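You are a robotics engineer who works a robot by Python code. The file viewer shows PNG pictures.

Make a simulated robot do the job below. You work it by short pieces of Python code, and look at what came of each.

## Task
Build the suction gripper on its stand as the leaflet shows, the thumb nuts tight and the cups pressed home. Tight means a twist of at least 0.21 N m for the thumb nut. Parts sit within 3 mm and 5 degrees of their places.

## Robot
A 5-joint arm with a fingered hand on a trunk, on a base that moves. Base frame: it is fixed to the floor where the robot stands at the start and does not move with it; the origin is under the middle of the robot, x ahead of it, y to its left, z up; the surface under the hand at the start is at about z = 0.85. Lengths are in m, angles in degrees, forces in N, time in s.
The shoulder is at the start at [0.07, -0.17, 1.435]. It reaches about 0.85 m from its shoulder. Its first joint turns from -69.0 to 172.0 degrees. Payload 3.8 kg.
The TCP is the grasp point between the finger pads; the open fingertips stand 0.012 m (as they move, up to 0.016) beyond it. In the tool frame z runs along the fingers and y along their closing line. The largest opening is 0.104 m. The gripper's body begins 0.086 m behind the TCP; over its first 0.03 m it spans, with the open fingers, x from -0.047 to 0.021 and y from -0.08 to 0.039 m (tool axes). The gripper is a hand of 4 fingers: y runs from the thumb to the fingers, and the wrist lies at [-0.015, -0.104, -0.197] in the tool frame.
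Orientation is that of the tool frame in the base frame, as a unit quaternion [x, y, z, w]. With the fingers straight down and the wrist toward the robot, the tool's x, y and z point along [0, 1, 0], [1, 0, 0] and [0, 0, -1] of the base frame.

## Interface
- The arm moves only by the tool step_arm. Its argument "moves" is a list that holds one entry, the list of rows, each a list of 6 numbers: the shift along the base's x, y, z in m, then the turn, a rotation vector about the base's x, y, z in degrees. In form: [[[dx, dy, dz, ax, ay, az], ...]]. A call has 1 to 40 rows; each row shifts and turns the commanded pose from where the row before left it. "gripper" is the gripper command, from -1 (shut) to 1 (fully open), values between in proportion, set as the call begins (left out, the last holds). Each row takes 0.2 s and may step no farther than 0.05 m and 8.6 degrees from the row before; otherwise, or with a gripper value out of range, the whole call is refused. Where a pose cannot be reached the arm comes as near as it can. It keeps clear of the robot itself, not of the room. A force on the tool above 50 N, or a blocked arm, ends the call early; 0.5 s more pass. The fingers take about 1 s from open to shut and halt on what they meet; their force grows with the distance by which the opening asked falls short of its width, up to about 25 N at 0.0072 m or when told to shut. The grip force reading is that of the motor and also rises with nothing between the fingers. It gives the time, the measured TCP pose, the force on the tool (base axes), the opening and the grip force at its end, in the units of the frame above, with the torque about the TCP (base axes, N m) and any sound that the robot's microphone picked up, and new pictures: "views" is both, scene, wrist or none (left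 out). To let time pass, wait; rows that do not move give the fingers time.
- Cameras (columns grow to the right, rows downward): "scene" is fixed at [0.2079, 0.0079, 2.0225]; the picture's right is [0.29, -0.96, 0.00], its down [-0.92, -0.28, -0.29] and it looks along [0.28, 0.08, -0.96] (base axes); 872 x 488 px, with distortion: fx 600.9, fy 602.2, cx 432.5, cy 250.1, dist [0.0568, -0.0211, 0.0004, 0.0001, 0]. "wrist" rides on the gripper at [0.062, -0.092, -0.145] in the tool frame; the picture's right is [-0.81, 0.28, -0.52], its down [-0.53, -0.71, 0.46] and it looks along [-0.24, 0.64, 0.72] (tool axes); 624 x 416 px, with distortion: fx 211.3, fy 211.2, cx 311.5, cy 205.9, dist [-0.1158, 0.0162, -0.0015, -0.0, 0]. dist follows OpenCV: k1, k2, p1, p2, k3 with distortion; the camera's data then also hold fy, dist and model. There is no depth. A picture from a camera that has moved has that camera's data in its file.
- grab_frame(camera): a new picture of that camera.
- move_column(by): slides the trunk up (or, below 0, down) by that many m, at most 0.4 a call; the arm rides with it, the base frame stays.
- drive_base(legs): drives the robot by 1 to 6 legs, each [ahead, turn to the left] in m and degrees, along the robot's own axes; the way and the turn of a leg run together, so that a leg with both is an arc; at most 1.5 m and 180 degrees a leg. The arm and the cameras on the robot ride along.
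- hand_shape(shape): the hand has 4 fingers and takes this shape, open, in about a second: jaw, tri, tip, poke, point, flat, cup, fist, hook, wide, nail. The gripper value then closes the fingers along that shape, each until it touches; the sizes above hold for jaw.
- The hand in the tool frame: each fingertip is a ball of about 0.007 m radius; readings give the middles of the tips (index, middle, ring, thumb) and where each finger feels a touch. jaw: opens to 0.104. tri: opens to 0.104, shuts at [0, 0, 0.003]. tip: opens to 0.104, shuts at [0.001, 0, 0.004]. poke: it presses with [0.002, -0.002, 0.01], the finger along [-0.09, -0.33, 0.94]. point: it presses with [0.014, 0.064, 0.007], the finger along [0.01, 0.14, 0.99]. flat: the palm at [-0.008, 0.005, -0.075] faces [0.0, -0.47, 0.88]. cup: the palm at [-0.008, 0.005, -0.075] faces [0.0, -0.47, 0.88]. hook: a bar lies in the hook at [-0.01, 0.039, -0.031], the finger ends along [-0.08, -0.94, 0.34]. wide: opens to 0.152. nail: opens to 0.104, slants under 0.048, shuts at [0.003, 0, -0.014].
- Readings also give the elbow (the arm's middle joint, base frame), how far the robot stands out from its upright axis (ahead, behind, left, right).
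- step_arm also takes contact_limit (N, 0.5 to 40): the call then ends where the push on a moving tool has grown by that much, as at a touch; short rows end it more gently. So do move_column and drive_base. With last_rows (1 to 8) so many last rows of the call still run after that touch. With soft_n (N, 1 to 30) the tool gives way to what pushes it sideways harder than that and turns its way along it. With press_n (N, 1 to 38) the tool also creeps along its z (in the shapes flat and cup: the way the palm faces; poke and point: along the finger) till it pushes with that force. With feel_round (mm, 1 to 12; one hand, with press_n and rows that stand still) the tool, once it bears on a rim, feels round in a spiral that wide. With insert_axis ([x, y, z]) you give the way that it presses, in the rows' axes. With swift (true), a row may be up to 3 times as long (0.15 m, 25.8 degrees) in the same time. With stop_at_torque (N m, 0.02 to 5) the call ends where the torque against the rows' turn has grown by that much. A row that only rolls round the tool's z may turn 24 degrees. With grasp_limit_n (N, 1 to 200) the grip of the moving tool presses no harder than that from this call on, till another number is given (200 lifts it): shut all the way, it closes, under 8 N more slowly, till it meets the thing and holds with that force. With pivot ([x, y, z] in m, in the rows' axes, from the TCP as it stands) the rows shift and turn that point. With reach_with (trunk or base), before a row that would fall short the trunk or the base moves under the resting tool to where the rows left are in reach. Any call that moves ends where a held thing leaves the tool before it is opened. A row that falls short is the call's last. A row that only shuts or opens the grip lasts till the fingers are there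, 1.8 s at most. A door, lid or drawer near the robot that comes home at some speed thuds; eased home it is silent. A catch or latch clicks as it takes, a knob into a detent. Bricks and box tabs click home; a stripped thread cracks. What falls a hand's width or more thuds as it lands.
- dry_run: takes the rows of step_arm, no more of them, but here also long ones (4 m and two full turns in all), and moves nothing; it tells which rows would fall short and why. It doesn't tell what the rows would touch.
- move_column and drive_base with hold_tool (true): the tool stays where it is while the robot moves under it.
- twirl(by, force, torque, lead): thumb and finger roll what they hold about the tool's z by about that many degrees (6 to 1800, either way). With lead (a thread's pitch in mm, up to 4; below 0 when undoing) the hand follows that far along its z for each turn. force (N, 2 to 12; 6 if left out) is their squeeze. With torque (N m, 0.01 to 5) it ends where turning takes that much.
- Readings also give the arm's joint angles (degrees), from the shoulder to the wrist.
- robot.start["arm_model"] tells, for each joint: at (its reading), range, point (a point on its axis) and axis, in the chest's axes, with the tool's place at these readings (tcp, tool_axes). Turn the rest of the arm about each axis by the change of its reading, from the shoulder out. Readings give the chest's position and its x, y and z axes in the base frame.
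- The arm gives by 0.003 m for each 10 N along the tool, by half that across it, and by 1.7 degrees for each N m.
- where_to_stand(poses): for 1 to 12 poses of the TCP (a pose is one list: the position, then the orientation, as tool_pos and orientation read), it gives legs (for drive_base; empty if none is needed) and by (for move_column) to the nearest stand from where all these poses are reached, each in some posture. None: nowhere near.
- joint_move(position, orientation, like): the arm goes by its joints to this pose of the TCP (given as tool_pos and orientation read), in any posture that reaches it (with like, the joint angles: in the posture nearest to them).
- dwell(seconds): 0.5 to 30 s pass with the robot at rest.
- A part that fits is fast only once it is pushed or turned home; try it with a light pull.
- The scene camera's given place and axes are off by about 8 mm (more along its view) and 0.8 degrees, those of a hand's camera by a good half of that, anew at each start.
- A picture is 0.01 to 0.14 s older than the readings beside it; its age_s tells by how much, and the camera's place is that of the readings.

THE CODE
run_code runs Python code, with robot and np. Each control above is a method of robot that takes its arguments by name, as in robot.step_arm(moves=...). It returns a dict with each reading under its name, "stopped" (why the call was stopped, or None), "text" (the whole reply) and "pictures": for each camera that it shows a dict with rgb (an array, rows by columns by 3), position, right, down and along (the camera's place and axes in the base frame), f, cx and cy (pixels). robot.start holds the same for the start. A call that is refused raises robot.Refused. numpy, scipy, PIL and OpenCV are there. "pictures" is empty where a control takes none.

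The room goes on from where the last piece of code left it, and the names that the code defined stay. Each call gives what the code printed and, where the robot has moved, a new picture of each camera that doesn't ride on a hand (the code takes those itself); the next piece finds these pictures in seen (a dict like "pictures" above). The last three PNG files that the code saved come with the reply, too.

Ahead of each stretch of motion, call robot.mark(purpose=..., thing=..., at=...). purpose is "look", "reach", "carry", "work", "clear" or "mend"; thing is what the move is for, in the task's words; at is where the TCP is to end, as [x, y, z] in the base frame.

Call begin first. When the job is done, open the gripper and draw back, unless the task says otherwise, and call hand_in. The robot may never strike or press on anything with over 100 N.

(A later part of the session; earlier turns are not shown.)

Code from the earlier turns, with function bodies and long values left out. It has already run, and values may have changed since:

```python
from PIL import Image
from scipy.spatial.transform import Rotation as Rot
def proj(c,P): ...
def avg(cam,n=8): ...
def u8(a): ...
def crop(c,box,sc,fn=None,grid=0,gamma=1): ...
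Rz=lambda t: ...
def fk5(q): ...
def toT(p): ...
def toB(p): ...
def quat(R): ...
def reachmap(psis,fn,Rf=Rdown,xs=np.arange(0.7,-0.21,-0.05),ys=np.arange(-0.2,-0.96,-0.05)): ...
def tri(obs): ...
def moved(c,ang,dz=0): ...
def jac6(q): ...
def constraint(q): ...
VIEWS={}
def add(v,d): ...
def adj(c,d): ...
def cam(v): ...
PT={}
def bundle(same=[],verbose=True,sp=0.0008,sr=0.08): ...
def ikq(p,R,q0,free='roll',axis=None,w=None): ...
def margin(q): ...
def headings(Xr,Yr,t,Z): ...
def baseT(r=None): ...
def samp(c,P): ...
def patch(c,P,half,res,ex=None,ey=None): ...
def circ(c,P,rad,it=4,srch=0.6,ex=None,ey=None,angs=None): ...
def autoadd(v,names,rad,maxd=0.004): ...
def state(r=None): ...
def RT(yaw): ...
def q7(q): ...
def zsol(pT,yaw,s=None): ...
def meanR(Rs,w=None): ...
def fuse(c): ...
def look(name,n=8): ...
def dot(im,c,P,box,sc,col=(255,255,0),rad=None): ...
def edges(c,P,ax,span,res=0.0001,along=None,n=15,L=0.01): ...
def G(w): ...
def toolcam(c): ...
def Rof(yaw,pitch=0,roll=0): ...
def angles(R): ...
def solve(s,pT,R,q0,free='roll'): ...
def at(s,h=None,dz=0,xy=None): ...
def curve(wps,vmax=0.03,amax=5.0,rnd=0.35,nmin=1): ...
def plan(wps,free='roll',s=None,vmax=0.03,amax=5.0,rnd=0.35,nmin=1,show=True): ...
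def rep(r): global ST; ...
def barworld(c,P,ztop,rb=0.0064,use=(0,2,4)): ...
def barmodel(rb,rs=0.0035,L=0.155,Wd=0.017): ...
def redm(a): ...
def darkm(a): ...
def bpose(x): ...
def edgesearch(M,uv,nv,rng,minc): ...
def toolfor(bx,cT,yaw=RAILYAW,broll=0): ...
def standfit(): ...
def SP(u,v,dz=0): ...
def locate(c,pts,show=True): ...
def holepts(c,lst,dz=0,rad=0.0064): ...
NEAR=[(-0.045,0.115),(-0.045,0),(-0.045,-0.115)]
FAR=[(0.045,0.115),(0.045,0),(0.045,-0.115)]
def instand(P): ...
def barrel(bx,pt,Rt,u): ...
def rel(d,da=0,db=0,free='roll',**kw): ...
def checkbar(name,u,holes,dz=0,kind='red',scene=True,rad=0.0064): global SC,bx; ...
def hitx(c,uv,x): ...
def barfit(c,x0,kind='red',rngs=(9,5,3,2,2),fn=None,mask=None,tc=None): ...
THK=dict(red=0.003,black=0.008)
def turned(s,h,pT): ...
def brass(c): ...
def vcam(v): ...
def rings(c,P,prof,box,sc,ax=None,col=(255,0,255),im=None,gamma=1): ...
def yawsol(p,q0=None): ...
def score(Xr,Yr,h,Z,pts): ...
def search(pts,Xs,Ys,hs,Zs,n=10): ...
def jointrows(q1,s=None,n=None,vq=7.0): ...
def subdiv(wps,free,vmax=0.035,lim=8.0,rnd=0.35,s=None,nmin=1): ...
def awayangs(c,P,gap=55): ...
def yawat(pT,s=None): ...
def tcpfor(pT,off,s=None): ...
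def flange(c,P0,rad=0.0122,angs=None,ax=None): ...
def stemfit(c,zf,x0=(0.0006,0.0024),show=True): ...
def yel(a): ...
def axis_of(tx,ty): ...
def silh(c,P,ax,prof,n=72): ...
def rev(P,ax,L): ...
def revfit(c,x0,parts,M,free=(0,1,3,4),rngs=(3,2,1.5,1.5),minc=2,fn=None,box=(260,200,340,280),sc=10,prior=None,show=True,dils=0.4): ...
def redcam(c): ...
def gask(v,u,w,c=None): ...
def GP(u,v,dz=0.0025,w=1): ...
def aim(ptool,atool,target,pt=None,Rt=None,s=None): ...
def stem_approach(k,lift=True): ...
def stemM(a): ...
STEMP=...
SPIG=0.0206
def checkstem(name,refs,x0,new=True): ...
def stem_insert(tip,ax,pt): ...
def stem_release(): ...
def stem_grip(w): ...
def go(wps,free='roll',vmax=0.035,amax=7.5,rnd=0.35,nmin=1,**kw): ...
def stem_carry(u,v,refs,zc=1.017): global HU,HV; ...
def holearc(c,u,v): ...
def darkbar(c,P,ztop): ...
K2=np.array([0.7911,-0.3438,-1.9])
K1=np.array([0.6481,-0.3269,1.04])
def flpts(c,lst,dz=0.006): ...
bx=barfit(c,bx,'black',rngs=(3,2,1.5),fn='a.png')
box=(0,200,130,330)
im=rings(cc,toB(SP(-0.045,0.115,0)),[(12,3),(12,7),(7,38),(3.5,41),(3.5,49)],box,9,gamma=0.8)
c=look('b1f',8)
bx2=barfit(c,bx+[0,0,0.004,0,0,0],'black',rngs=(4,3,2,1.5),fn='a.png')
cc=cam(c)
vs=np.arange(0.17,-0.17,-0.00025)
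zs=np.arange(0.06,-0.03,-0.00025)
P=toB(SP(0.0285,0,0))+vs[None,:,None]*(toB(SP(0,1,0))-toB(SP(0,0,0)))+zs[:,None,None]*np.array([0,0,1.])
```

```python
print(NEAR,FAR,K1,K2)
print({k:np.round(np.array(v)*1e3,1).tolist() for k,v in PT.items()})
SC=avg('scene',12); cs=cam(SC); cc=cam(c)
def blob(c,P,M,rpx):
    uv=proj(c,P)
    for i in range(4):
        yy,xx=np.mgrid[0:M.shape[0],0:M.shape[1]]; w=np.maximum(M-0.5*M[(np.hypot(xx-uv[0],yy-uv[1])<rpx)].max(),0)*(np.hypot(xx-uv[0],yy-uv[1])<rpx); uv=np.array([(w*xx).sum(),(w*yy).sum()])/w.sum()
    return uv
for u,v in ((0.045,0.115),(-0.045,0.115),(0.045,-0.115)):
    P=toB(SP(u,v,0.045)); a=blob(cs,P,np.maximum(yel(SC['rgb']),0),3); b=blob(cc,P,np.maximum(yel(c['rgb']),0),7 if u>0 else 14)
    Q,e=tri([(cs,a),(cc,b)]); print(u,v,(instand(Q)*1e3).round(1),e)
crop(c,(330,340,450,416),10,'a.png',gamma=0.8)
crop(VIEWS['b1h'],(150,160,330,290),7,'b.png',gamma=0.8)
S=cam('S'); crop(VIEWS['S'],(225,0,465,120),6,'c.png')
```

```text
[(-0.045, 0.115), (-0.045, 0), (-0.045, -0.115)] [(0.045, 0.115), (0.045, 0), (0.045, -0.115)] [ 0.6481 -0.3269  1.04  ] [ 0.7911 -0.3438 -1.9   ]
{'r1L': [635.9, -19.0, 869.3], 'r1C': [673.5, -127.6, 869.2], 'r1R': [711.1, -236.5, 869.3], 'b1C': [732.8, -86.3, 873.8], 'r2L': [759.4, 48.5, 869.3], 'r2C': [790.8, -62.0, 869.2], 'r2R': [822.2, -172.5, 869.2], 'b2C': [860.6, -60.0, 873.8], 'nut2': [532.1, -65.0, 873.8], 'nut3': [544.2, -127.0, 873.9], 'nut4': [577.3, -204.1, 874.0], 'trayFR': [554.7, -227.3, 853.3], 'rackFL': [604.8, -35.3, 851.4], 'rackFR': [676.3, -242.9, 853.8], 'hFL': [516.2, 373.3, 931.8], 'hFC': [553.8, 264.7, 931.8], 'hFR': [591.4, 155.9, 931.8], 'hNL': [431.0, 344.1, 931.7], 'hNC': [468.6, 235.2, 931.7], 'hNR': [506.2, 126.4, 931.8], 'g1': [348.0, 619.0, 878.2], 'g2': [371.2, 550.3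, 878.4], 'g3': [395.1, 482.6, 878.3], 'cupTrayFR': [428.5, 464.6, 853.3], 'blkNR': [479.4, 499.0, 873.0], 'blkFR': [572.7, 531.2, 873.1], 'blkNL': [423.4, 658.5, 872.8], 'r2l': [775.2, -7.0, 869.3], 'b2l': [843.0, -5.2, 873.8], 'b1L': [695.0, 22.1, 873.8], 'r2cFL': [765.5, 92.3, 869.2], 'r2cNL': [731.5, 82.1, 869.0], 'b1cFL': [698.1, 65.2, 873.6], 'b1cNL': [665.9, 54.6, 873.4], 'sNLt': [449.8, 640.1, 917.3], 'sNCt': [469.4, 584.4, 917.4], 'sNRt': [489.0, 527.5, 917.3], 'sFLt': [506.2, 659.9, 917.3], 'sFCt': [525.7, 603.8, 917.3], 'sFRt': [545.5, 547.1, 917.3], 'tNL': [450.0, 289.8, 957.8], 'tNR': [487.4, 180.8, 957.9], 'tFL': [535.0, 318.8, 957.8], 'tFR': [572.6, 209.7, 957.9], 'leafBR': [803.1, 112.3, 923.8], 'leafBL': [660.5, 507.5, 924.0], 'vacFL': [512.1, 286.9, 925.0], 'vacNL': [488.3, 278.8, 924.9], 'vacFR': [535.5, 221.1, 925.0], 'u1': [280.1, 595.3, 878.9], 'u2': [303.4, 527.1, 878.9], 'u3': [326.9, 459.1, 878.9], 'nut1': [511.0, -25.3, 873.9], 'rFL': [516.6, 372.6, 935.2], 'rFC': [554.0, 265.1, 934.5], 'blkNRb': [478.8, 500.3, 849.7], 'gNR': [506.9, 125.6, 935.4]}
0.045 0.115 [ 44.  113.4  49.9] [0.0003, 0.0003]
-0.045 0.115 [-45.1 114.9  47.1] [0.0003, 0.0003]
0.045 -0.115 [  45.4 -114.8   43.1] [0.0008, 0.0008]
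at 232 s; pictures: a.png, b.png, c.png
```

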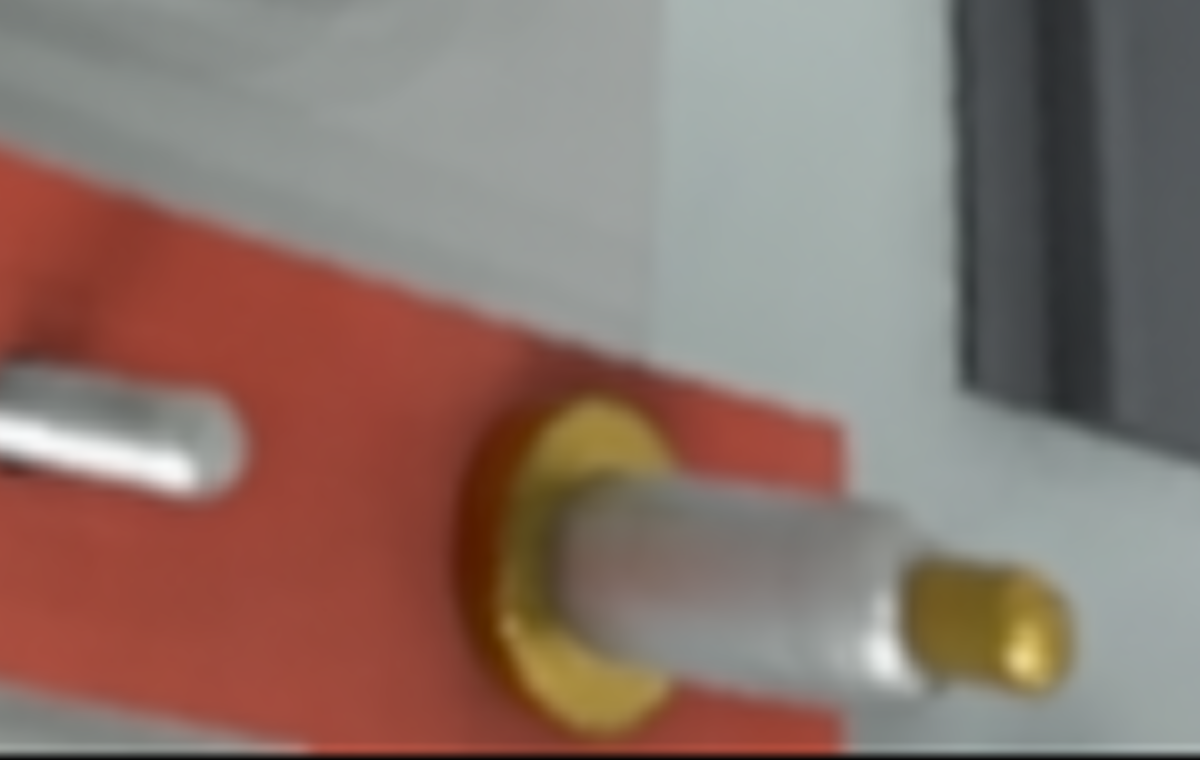

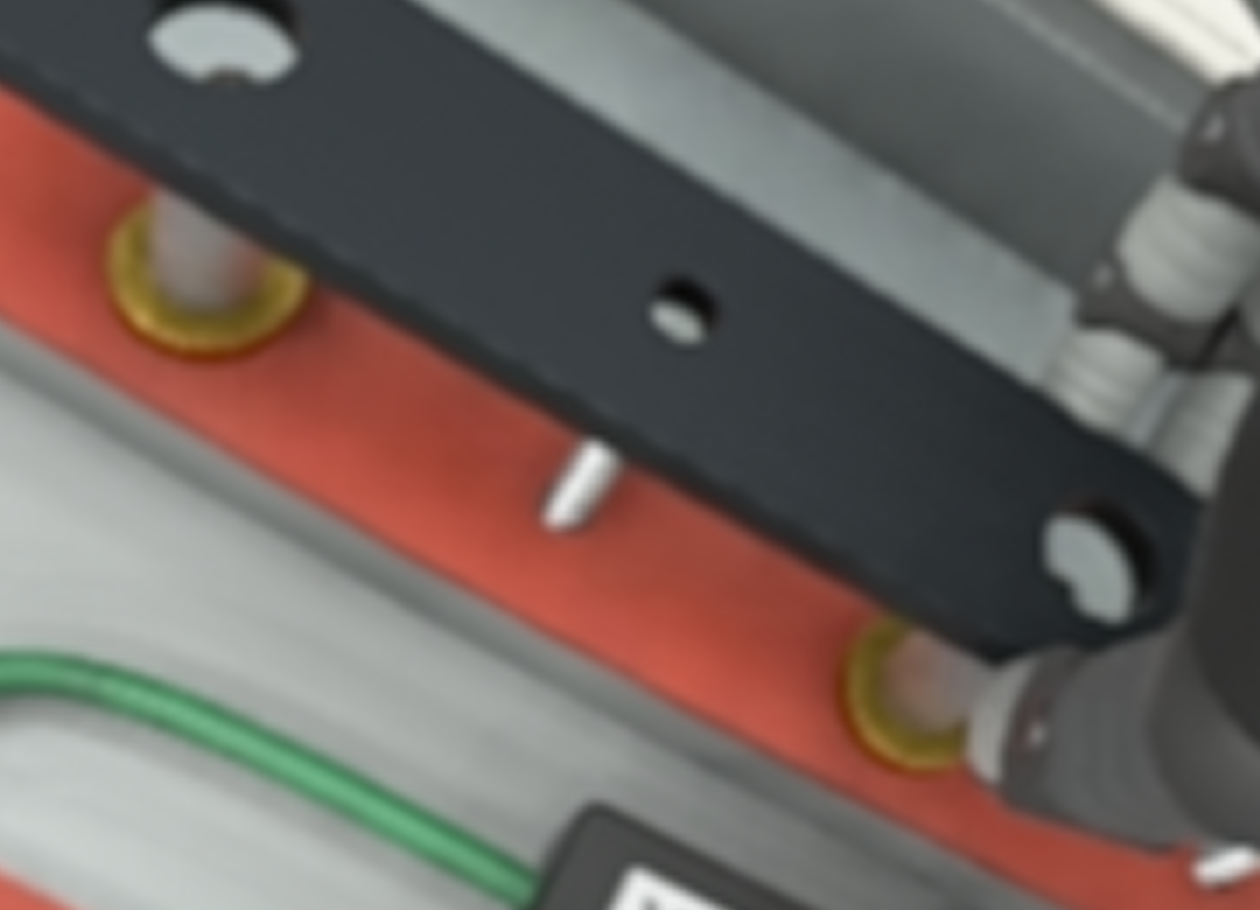

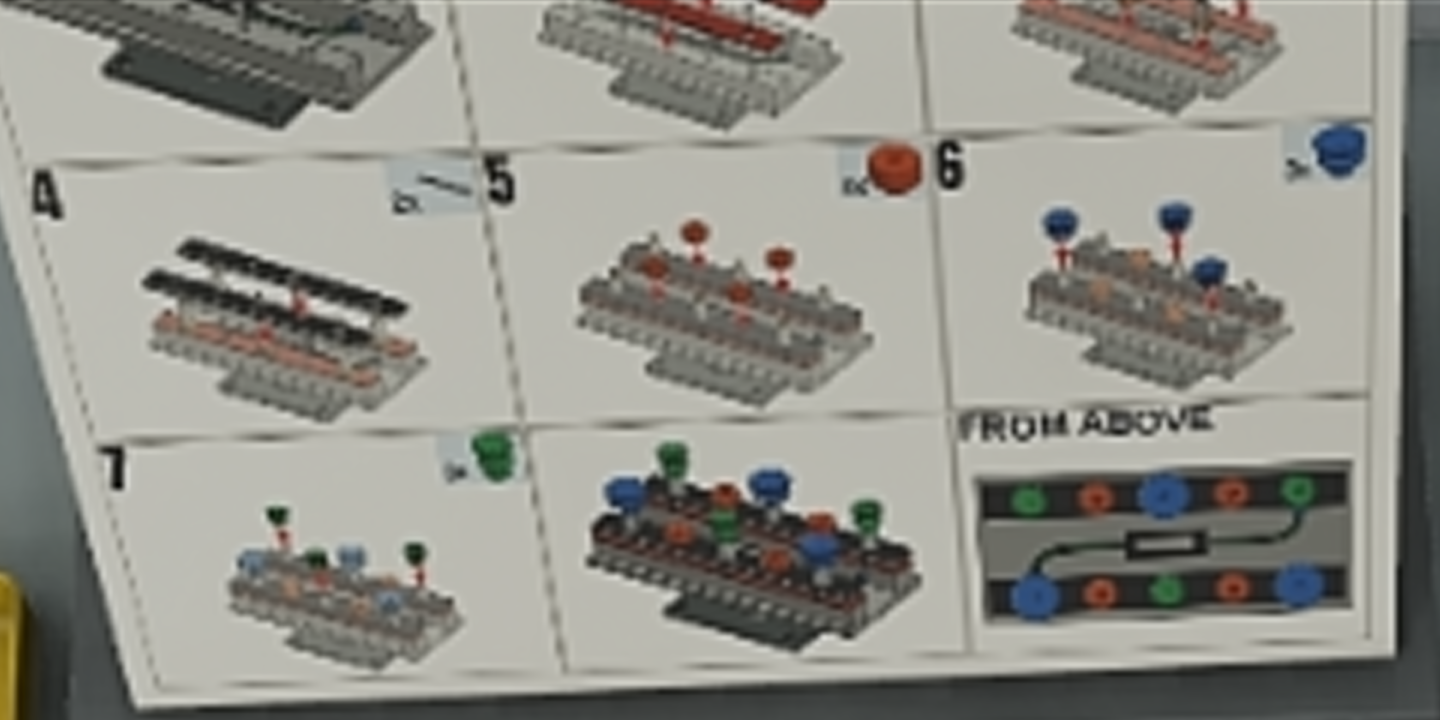

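```python
cc=cam(c)
box=(365,370,445,416)
im=rings(cc,toB(SP(-0.045,-0.115,0)),[(12,3.5)],box,16,gamma=0.7,col=(0,255,0))
im=rings(cc,toB(SP(-0.045,-0.115,0)),[(12,9.5),(7,9.5),(7,38),(3.5,49)],box,16,im=im)
Image.fromarray(im).save('a.png')
box=(235,325,315,390)
im=rings(cc,toB(SP(-0.045,0,0)),[(12,3.5)],box,14,gamma=0.7,col=(0,255,0))
im=rings(cc,toB(SP(-0.045,0,0)),[(12,9.5),(7,9.5),(7,38),(3.5,49)],box,14,im=im)
Image.fromarray(im).save('b.png')
cc=cam('b1h'); box=(155,175,205,220)
im=rings(cc,toB(SP(0.045-0.0012,0.115+0.0012,0)),[(12,3.5)],box,20,gamma=0.7,col=(0,255,0))
im=rings(cc,toB(SP(0.045-0.0012,0.115+0.0012,0)),[(12,9.5),(7,9.5)],box,20,im=im)
Image.fromarray(im).save('c.png')
```

```text
at 232 s; pictures: a.png, b.png, c.png
```

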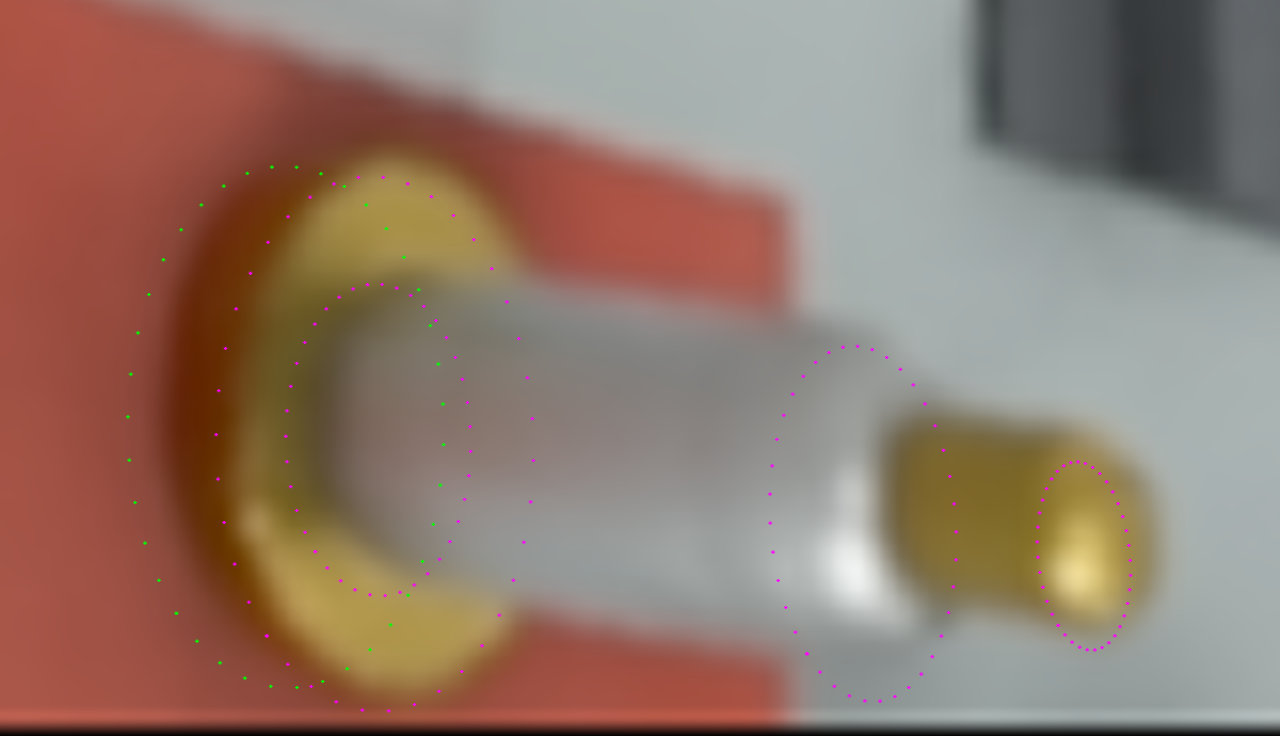

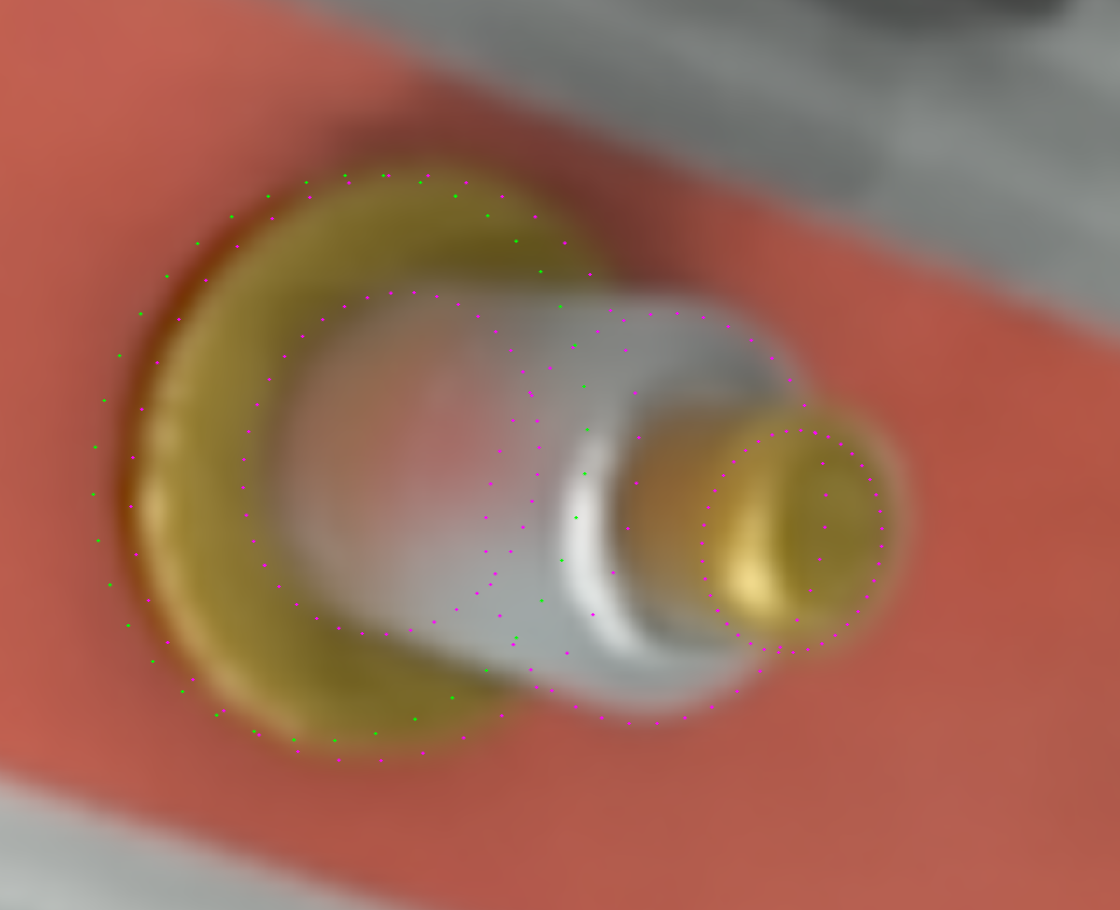

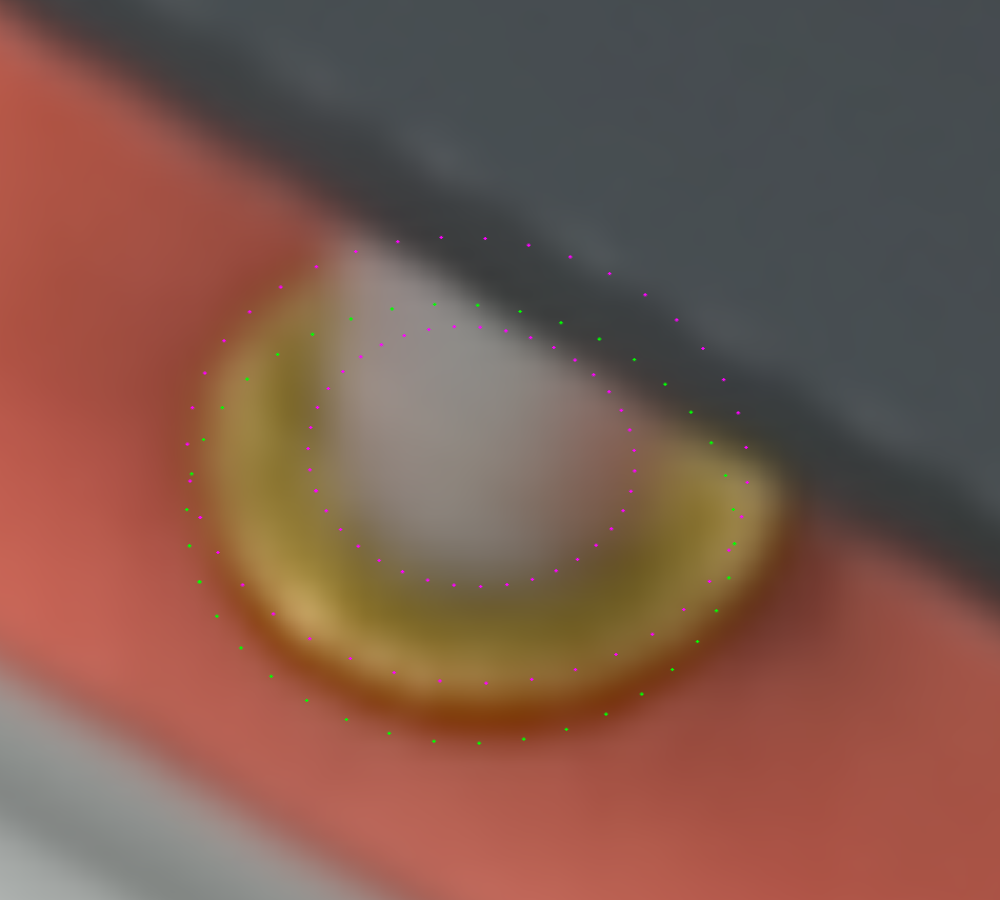

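```python
s=state()
bx0=np.array([0,-0.8e-3,-0.8e-3,0,0,0.])
for dz in (0.046,0.066):
  for h in (38,40,42,44,46):
    s2=at(s,h=h,dz=dz); q,d=solve(s2,[K2[0],K2[1],0.8725],Rof(K2[2],0,0),[-14,36,80,-60,70]); print(dz,'pick',h,q.round(1),round(d,2))
  for h in (90,92,94,96):
    s2=at(s,h=h,dz=dz); tp,a=toolfor(bx0,SP(-0.045,0,0.0625)); q,d=solve(s2,tp,Rof(*a),s['q']); print(dz,'near',h,q.round(1),round(d,2))
print(toT(s['cp']))
print(darkbar(SC,K2,0.8738))
```

```text
0.046 pick 38 [ 33.3  21.1  40.1 -45.8  32.6] 3.07
0.046 pick 40 [ 29.3  23.1  45.  -45.8  35.6] 1.0
0.046 pick 42 [ 25.7  25.2  48.7 -45.6  38.7] -0.75
0.046 pick 44 [ 22.4  27.2  51.7 -45.2  41.9] -2.27
0.046 pick 46 [ 19.3  29.3  54.1 -44.8  45.2] -3.6
0.046 near 90 [  10.7   35.2   93.5 -102.4   84.1] 2.33
0.046 near 92 [   7.9   37.3   94.8 -102.5   87. ] 0.01
0.046 near 94 [   5.1   39.5   96.  -102.6   90.1] -2.33
0.046 near 96 [   2.1   41.7   97.1 -102.8   93.2] -4.7
0.066 pick 38 [ 39.9  20.3  24.6 -38.3  30.4] 5.22
0.066 pick 40 [ 33.6  22.3  34.1 -40.2  34. ] 2.63
0.066 pick 42 [ 29.2  24.2  39.4 -40.7  37.2] 0.73
0.066 pick 44 [ 25.6  26.2  43.3 -40.7  40.4] -0.86
0.066 pick 46 [ 22.2  28.1  46.3 -40.6  43.7] -2.23
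0.066 near 90 [ 10.3  34.2  90.5 -99.1  84.5] 3.27
0.066 near 92 [  7.5  36.3  91.8 -99.2  87.4] 1.05
0.066 near 94 [  4.8  38.3  93.  -99.4  90.4] -1.19
0.066 near 96 [  1.9  40.4  94.1 -99.6  93.5] -3.45
[ 0.0529 -0.3815  1.3733]
   0 [ 794.8 -228.5  873.8] 14.5 0.65
   2 [ 791.1 -343.9  873.8] 15.4 0.13
   4 [ 784.7 -456.9  873.8] 13.5 0.29
[ 0.7902 -0.3431 -2.5255]
at 232 s; pictures: none, as the robot has not moved
```

```python
r=rep(robot.move_column(by=0.066)); assert not r['stopped']
c=look('b1g',8); crop(c,(100,120,460,400),3.3,'b.png')
robot.mark(purpose='reach',thing='black bar',at=toB([K2[0],K2[1],0.8725]).tolist())
r=rep(robot.drive_base(legs=[[0,43-state()['h']]])); assert not r['stopped']
r=go([[K2[0],K2[1]-0.01,0.935,K2[2]-5,0],[K2[0],K2[1],0.902,K2[2],0]],vmax=0.035,amax=7.5,gripper=G(0.054))
c=look('b2h',8); SC=avg('scene',8)
Rb=Rof(K2[2],0,0); x0=np.r_[c['tR'].T@(toB([K2[0],K2[1],0.8738])-c['tp']),Rot.from_matrix(c['tR'].T@Rb).as_euler('ZYX',degrees=True)[[1,0,2]]]
print(x0)
bx=barfit(c,x0,'black',rngs=(3,2,2,1.5),fn='a.png'); p,R=bpose(bx); print(toT(c['tp']+c['tR']@p),angles(c['tR']@R))
```

```text
t233.0 P [ 611.    64.7 1013.4] ypr [-0.44 -0.23 -1.57] F [-0.3  0.4 -0.9] M [ 0.01 -0.01  0.02] w 49.6 gf 0.1 h 88.0 Z 1.439  
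t235.7 P [ 764.6 -452.8 1013.7] ypr [-44.83  -0.1   -1.56] F [ 0.3  0.5 -0.3] M [-0.02  0.01  0.02] w 49.7 gf 0.1 h 43.6 Z 1.438  
t237.9 P [ 790.4 -345.5  903.1] ypr [-1.84  0.09 -2.93] F [-0.4  0.6  0.3] M [-0.03 -0.01  0.02] w 53.7 gf 0.0 h 43.6 Z 1.438  
[ 0.0017 -0.0008  0.0293 -0.0772  0.0624  2.9514]
bar in tool mm [ 0.87 -1.12 28.29] pitch 0.30 yaw -0.17 roll 3.4 dil 0.07 n 105 med 0.07
[ 0.7907 -0.3446  0.8748] (np.float64(-1.6447739127122096), np.float64(0.36109310804442135), np.float64(0.4102630862652748))
at 238 s; pictures: scene, b.png, a.png
```

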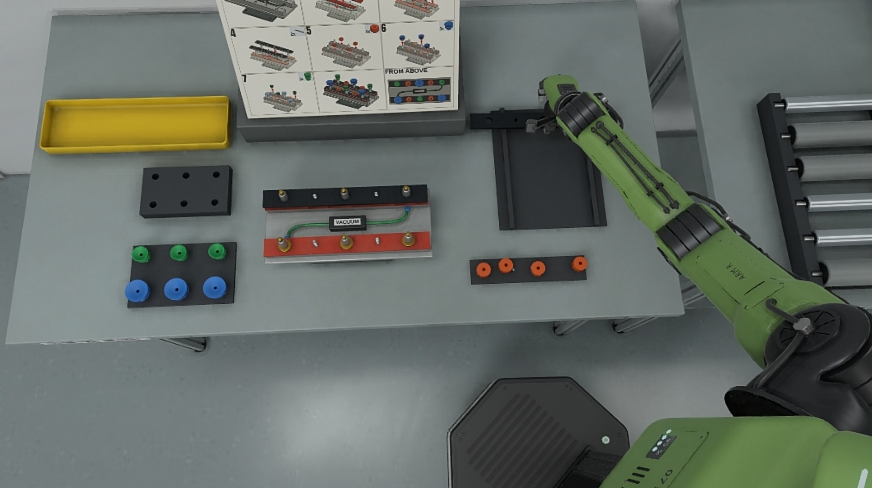

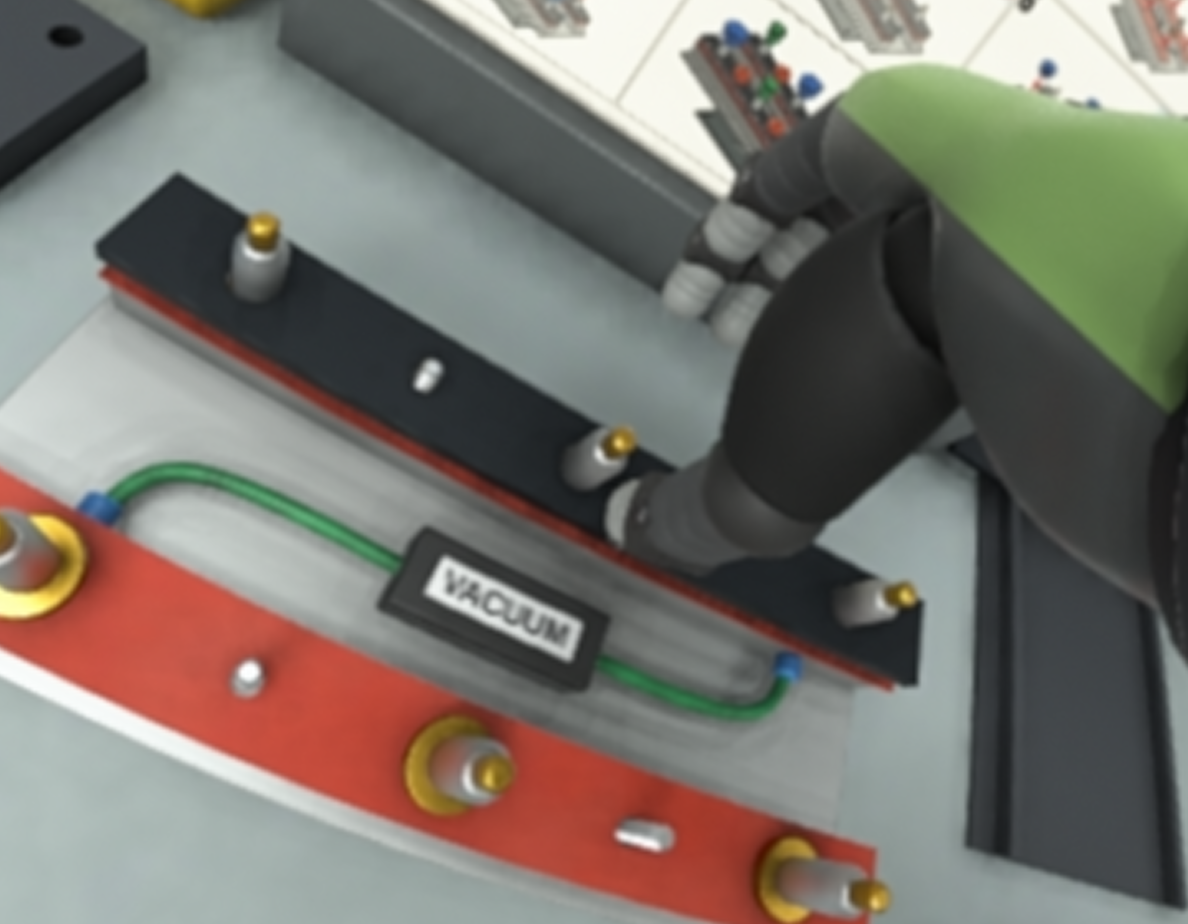

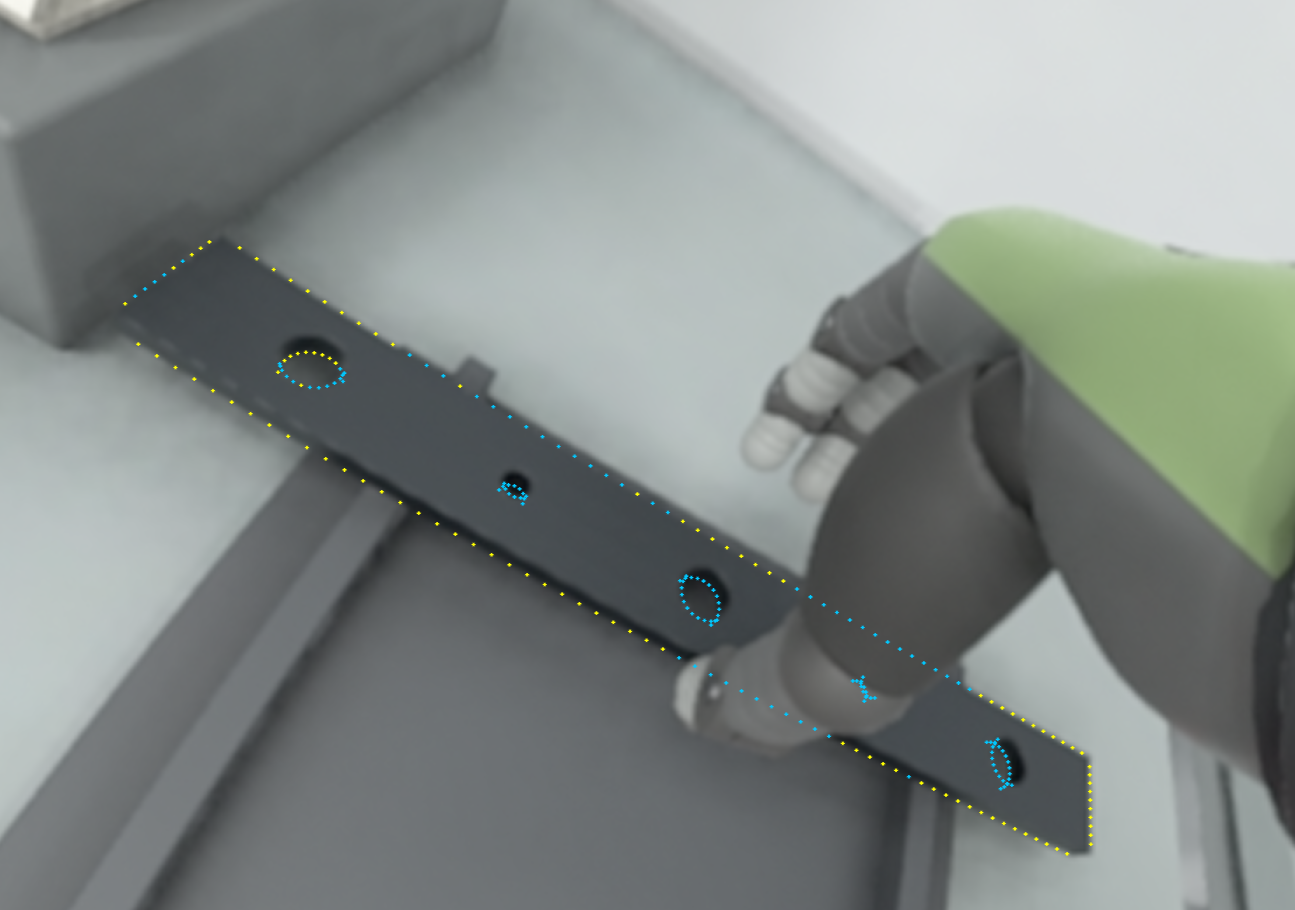

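```python
r=go([[0.7914,-0.3444,0.8731,-1.7,0]],vmax=0.012,contact_limit=5)
assert not r['stopped']
r=rep(robot.step_arm(moves=[[[0]*6]],gripper=-1,grasp_limit_n=10))
c=look('b2g',8); bx=barfit(c,[0,-0.0008,-0.0008,0,0,1],'black',rngs=(3,2,2,1.5),fn='a.png')
```

```text
t240.0 P [ 791.3 -343.5  871.5] ypr [-1.71  0.07 -0.72] F [ 0.5 -0.4 -0.1] M [-0.02  0.02  0.  ] w 53.7 gf 0.1 h 43.6 Z 1.438  
t241.9 P [ 792.1 -343.9  871.9] ypr [-1.81  0.08 -0.8 ] F [ 0.2 -0.4 -0.8] M [0.   0.   0.01] w 28.6 gf 10.5 h 43.6 Z 1.438  {'mean force': [0.21, 0.08, 0.02], 'touch': [[7.6, 16.1, 4.0], [-9.3, 16.2, 4.2], None, [0.7, -17.7, 2.2]]}
bar in tool mm [-0.54 -1.42 -1.74] pitch 0.06 yaw 0.28 roll 0.4 dil -0.01 n 93 med 0.09
at 242 s; pictures: scene, a.png
```

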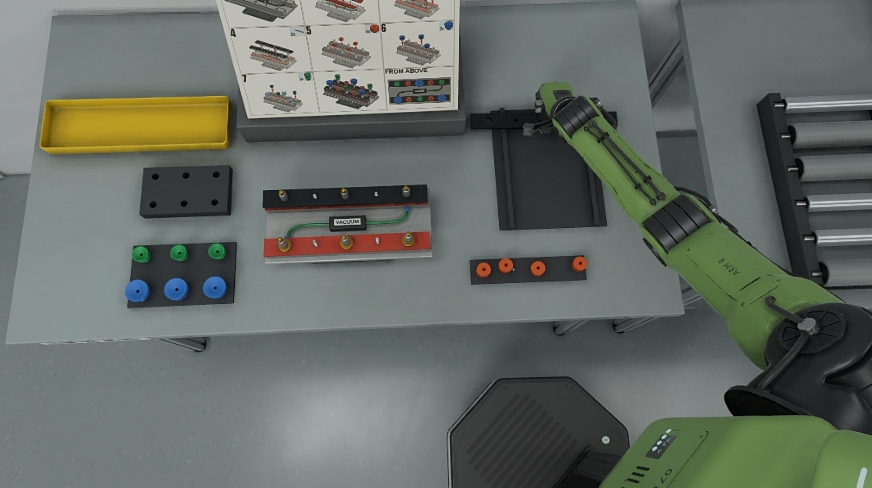

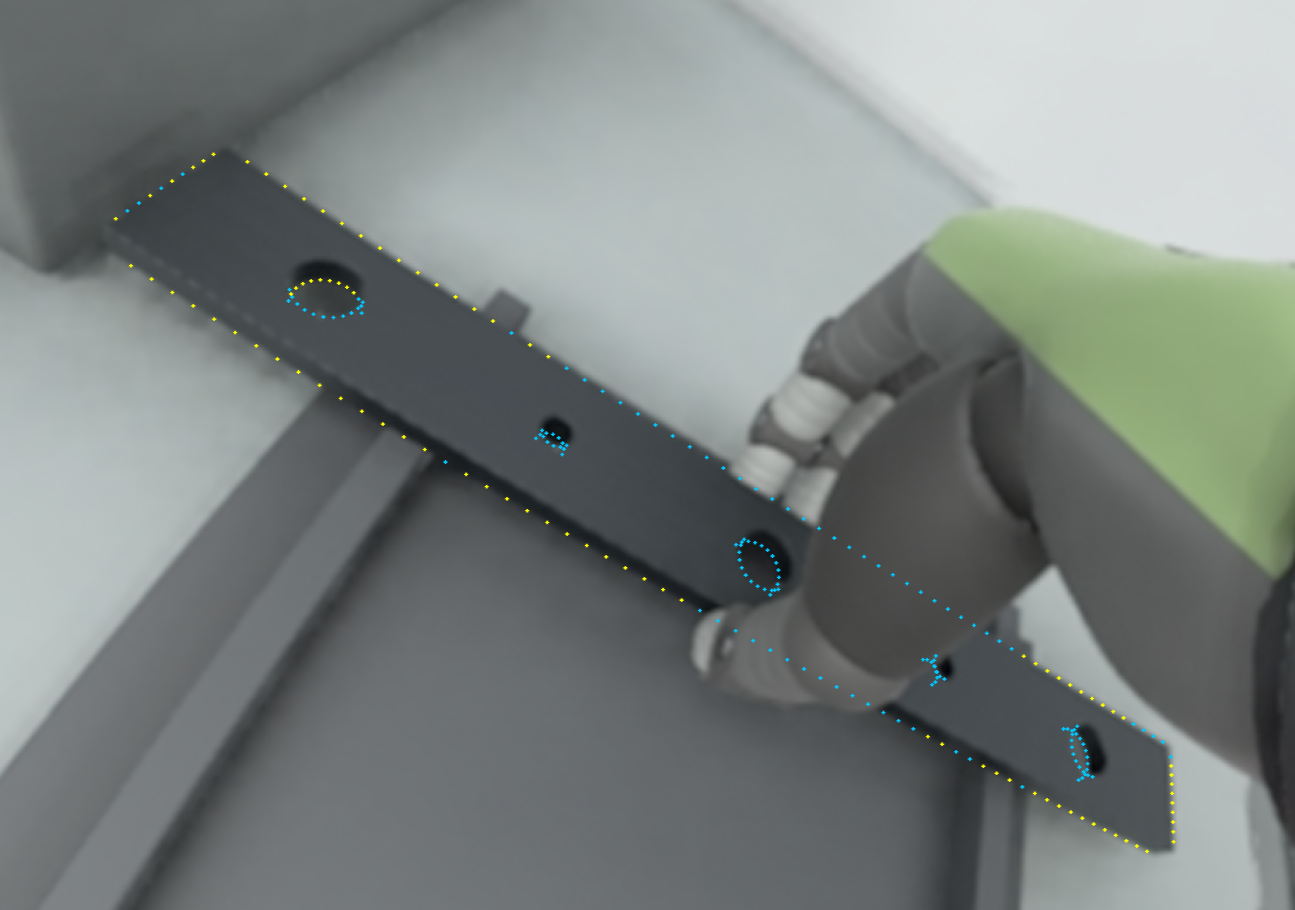

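```python
s=state(); P0=toT(s['p'])
print(turned(s,93,SP(-0.045,0,0.08)))
for P,y in [((0.68,-0.445,1.012),-40),((0.68,-0.445,1.012),-45),((0.69,-0.446,1.012),-46)]:
    rows,e=plan([[P0[0]-0.003,P0[1]-0.003,P0[2]+0.02,-1.8,0],[0.76,-0.38,0.935,-10,0],list(P)+[y,0]])
    e2=at(e,h=93); L=np.array(P[:2])+0.16*np.array([-np.sin(np.radians(y)),np.cos(np.radians(y))])
    print('   after turn',toT(e2['p']).round(3),np.round(angles(e2['R']),1),'end radius',np.linalg.norm(L-toT(s['cp'])[:2]))
```

```text
[ 0.696  -0.4459  1.0118]
plan 11 rows, end ypr [-40.     0.    -3.18] q [  0.  40. 103. -99.  85.] margin 16 max step 0.028 4.6
   after turn [0.509 0.054 1.012] [ 9.4 -0.  -3.2] end radius 0.7328792031383772
plan 12 rows, end ypr [-45.     0.    -2.08] q [   2.   39.  101. -102.   88.] margin 13 max step 0.028 4.7
   after turn [0.509 0.054 1.012] [ 4.4  0.  -2.1] end radius 0.7424493224359775
plan 12 rows, end ypr [-46.     0.    -1.96] q [   4.   39.   98. -101.   87.] margin 14 max step 0.028 4.8
   after turn [0.516 0.061 1.012] [ 3.4  0.  -2. ] end radius 0.754190091644125
at 242 s; pictures: none, as the robot has not moved
```

```python
robot.mark(purpose='carry',thing='black bar',at=toB(SP(-0.045,0,0.0165)).tolist())
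r=rel([-3,-3,20],nmin=4); assert not r['stopped'] and r['gripper_width']>0.027
r=go([[0.76,-0.38,0.935,-10,0],[0.685,-0.446,1.012,-46,0]],vmax=0.03,amax=5); assert not r['stopped'] and r['gripper_width']>0.027
c=look('b2up',8); bx=barfit(c,bx,'black',rngs=(3,2,1.5,1.5),fn='b.png')
r=rep(robot.drive_base(legs=[[0,92.8-state()['h']]])); assert not r['stopped']
tp,a=toolfor(bx,SP(-0.045,0,0.0625)); print(tp,a)
r=go([[tp[0]-0.002,tp[1]-0.001,1.003,a[0]+0.5,a[1]],list(tp)+[a[0],a[1]]],vmax=0.015,amax=3)
c=look('b2h',8); bx=barfit(c,bx,'black',rngs=(2,1.5,1.5),fn='a.png'); SC=avg('scene',8); crop(SC,(250,150,460,280),6,'c.png')
barrel(bx,c['tp'],c['tR'],-0.045)
```

```text
t243.1 P [ 790.2 -347.8  892.2] ypr [-1.78 -0.13 -2.37] F [-0.3  0.2 -2.2] M [-0.02  0.02  0.  ] w 27.9 gf 9.9 h 43.6 Z 1.438  {'touch': [[8.9, 16.2, 5.2], [-8.8, 16.6, 3.1], None, [0.2, -18.0, 2.5]]}
t245.8 P [ 683.2 -444.9 1012.8] ypr [-45.88   0.07  -1.89] F [-1.   0.1 -2.7] M [0.   0.01 0.03] w 29.3 gf 9.4 h 43.6 Z 1.438  {'touch': [[8.0, 15.5, 3.6], [-9.0, 15.3, 3.8], None, [-1.6, -18.1, 3.3]]}
bar in tool mm [-0.83 -1.53 -1.79] pitch 0.92 yaw -0.67 roll 0.7 dil -0.21 n 119 med 0.07
t248.6 P [ 512.8   54.1 1012.6] ypr [ 3.36 -0.04 -1.84] F [-0.8 -0.  -0.8] M [ 0.02 -0.01 -0.01] w 29.3 gf 9.7 h 92.8 Z 1.439  {'touch': [[7.9, 16.1, 3.5], [-8.3, 15.4, 4.3], None, [-0.5, -18.0, 3.0]]}
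[0.5219 0.0661 0.9925] (np.float64(-0.93467029276861), np.float64(-0.916166576553573), np.float64(-0.7122885860606304))
t250.4 P [522.5  65.4 992. ] ypr [-0.7  -1.02  0.49] F [ 0.3  0.1 -1.5] M [ 0.01  0.03 -0.01] w 29.3 gf 9.7 h 92.8 Z 1.439  {'touch': [[8.0, 16.3, 3.9], [-8.5, 16.9, 3.9], None, [0.4, -17.9, 3.8]]}
bar in tool mm [-0.28 -1.73 -1.8 ] pitch 0.53 yaw 0.37 roll 0.2 dil -0.16 n 119 med 0.05
   hole 0 [ 1.58 -0.27 61.04]
   hole 1 [ 0.94 -0.27 61.5 ]
   hole 2 [ 0.31 -0.26 61.96]
   hole 3 [-0.32 -0.26 62.42]
   hole 4 [-0.95 -0.25 62.88]
at 250 s; pictures: scene, b.png, a.png, c.png
```

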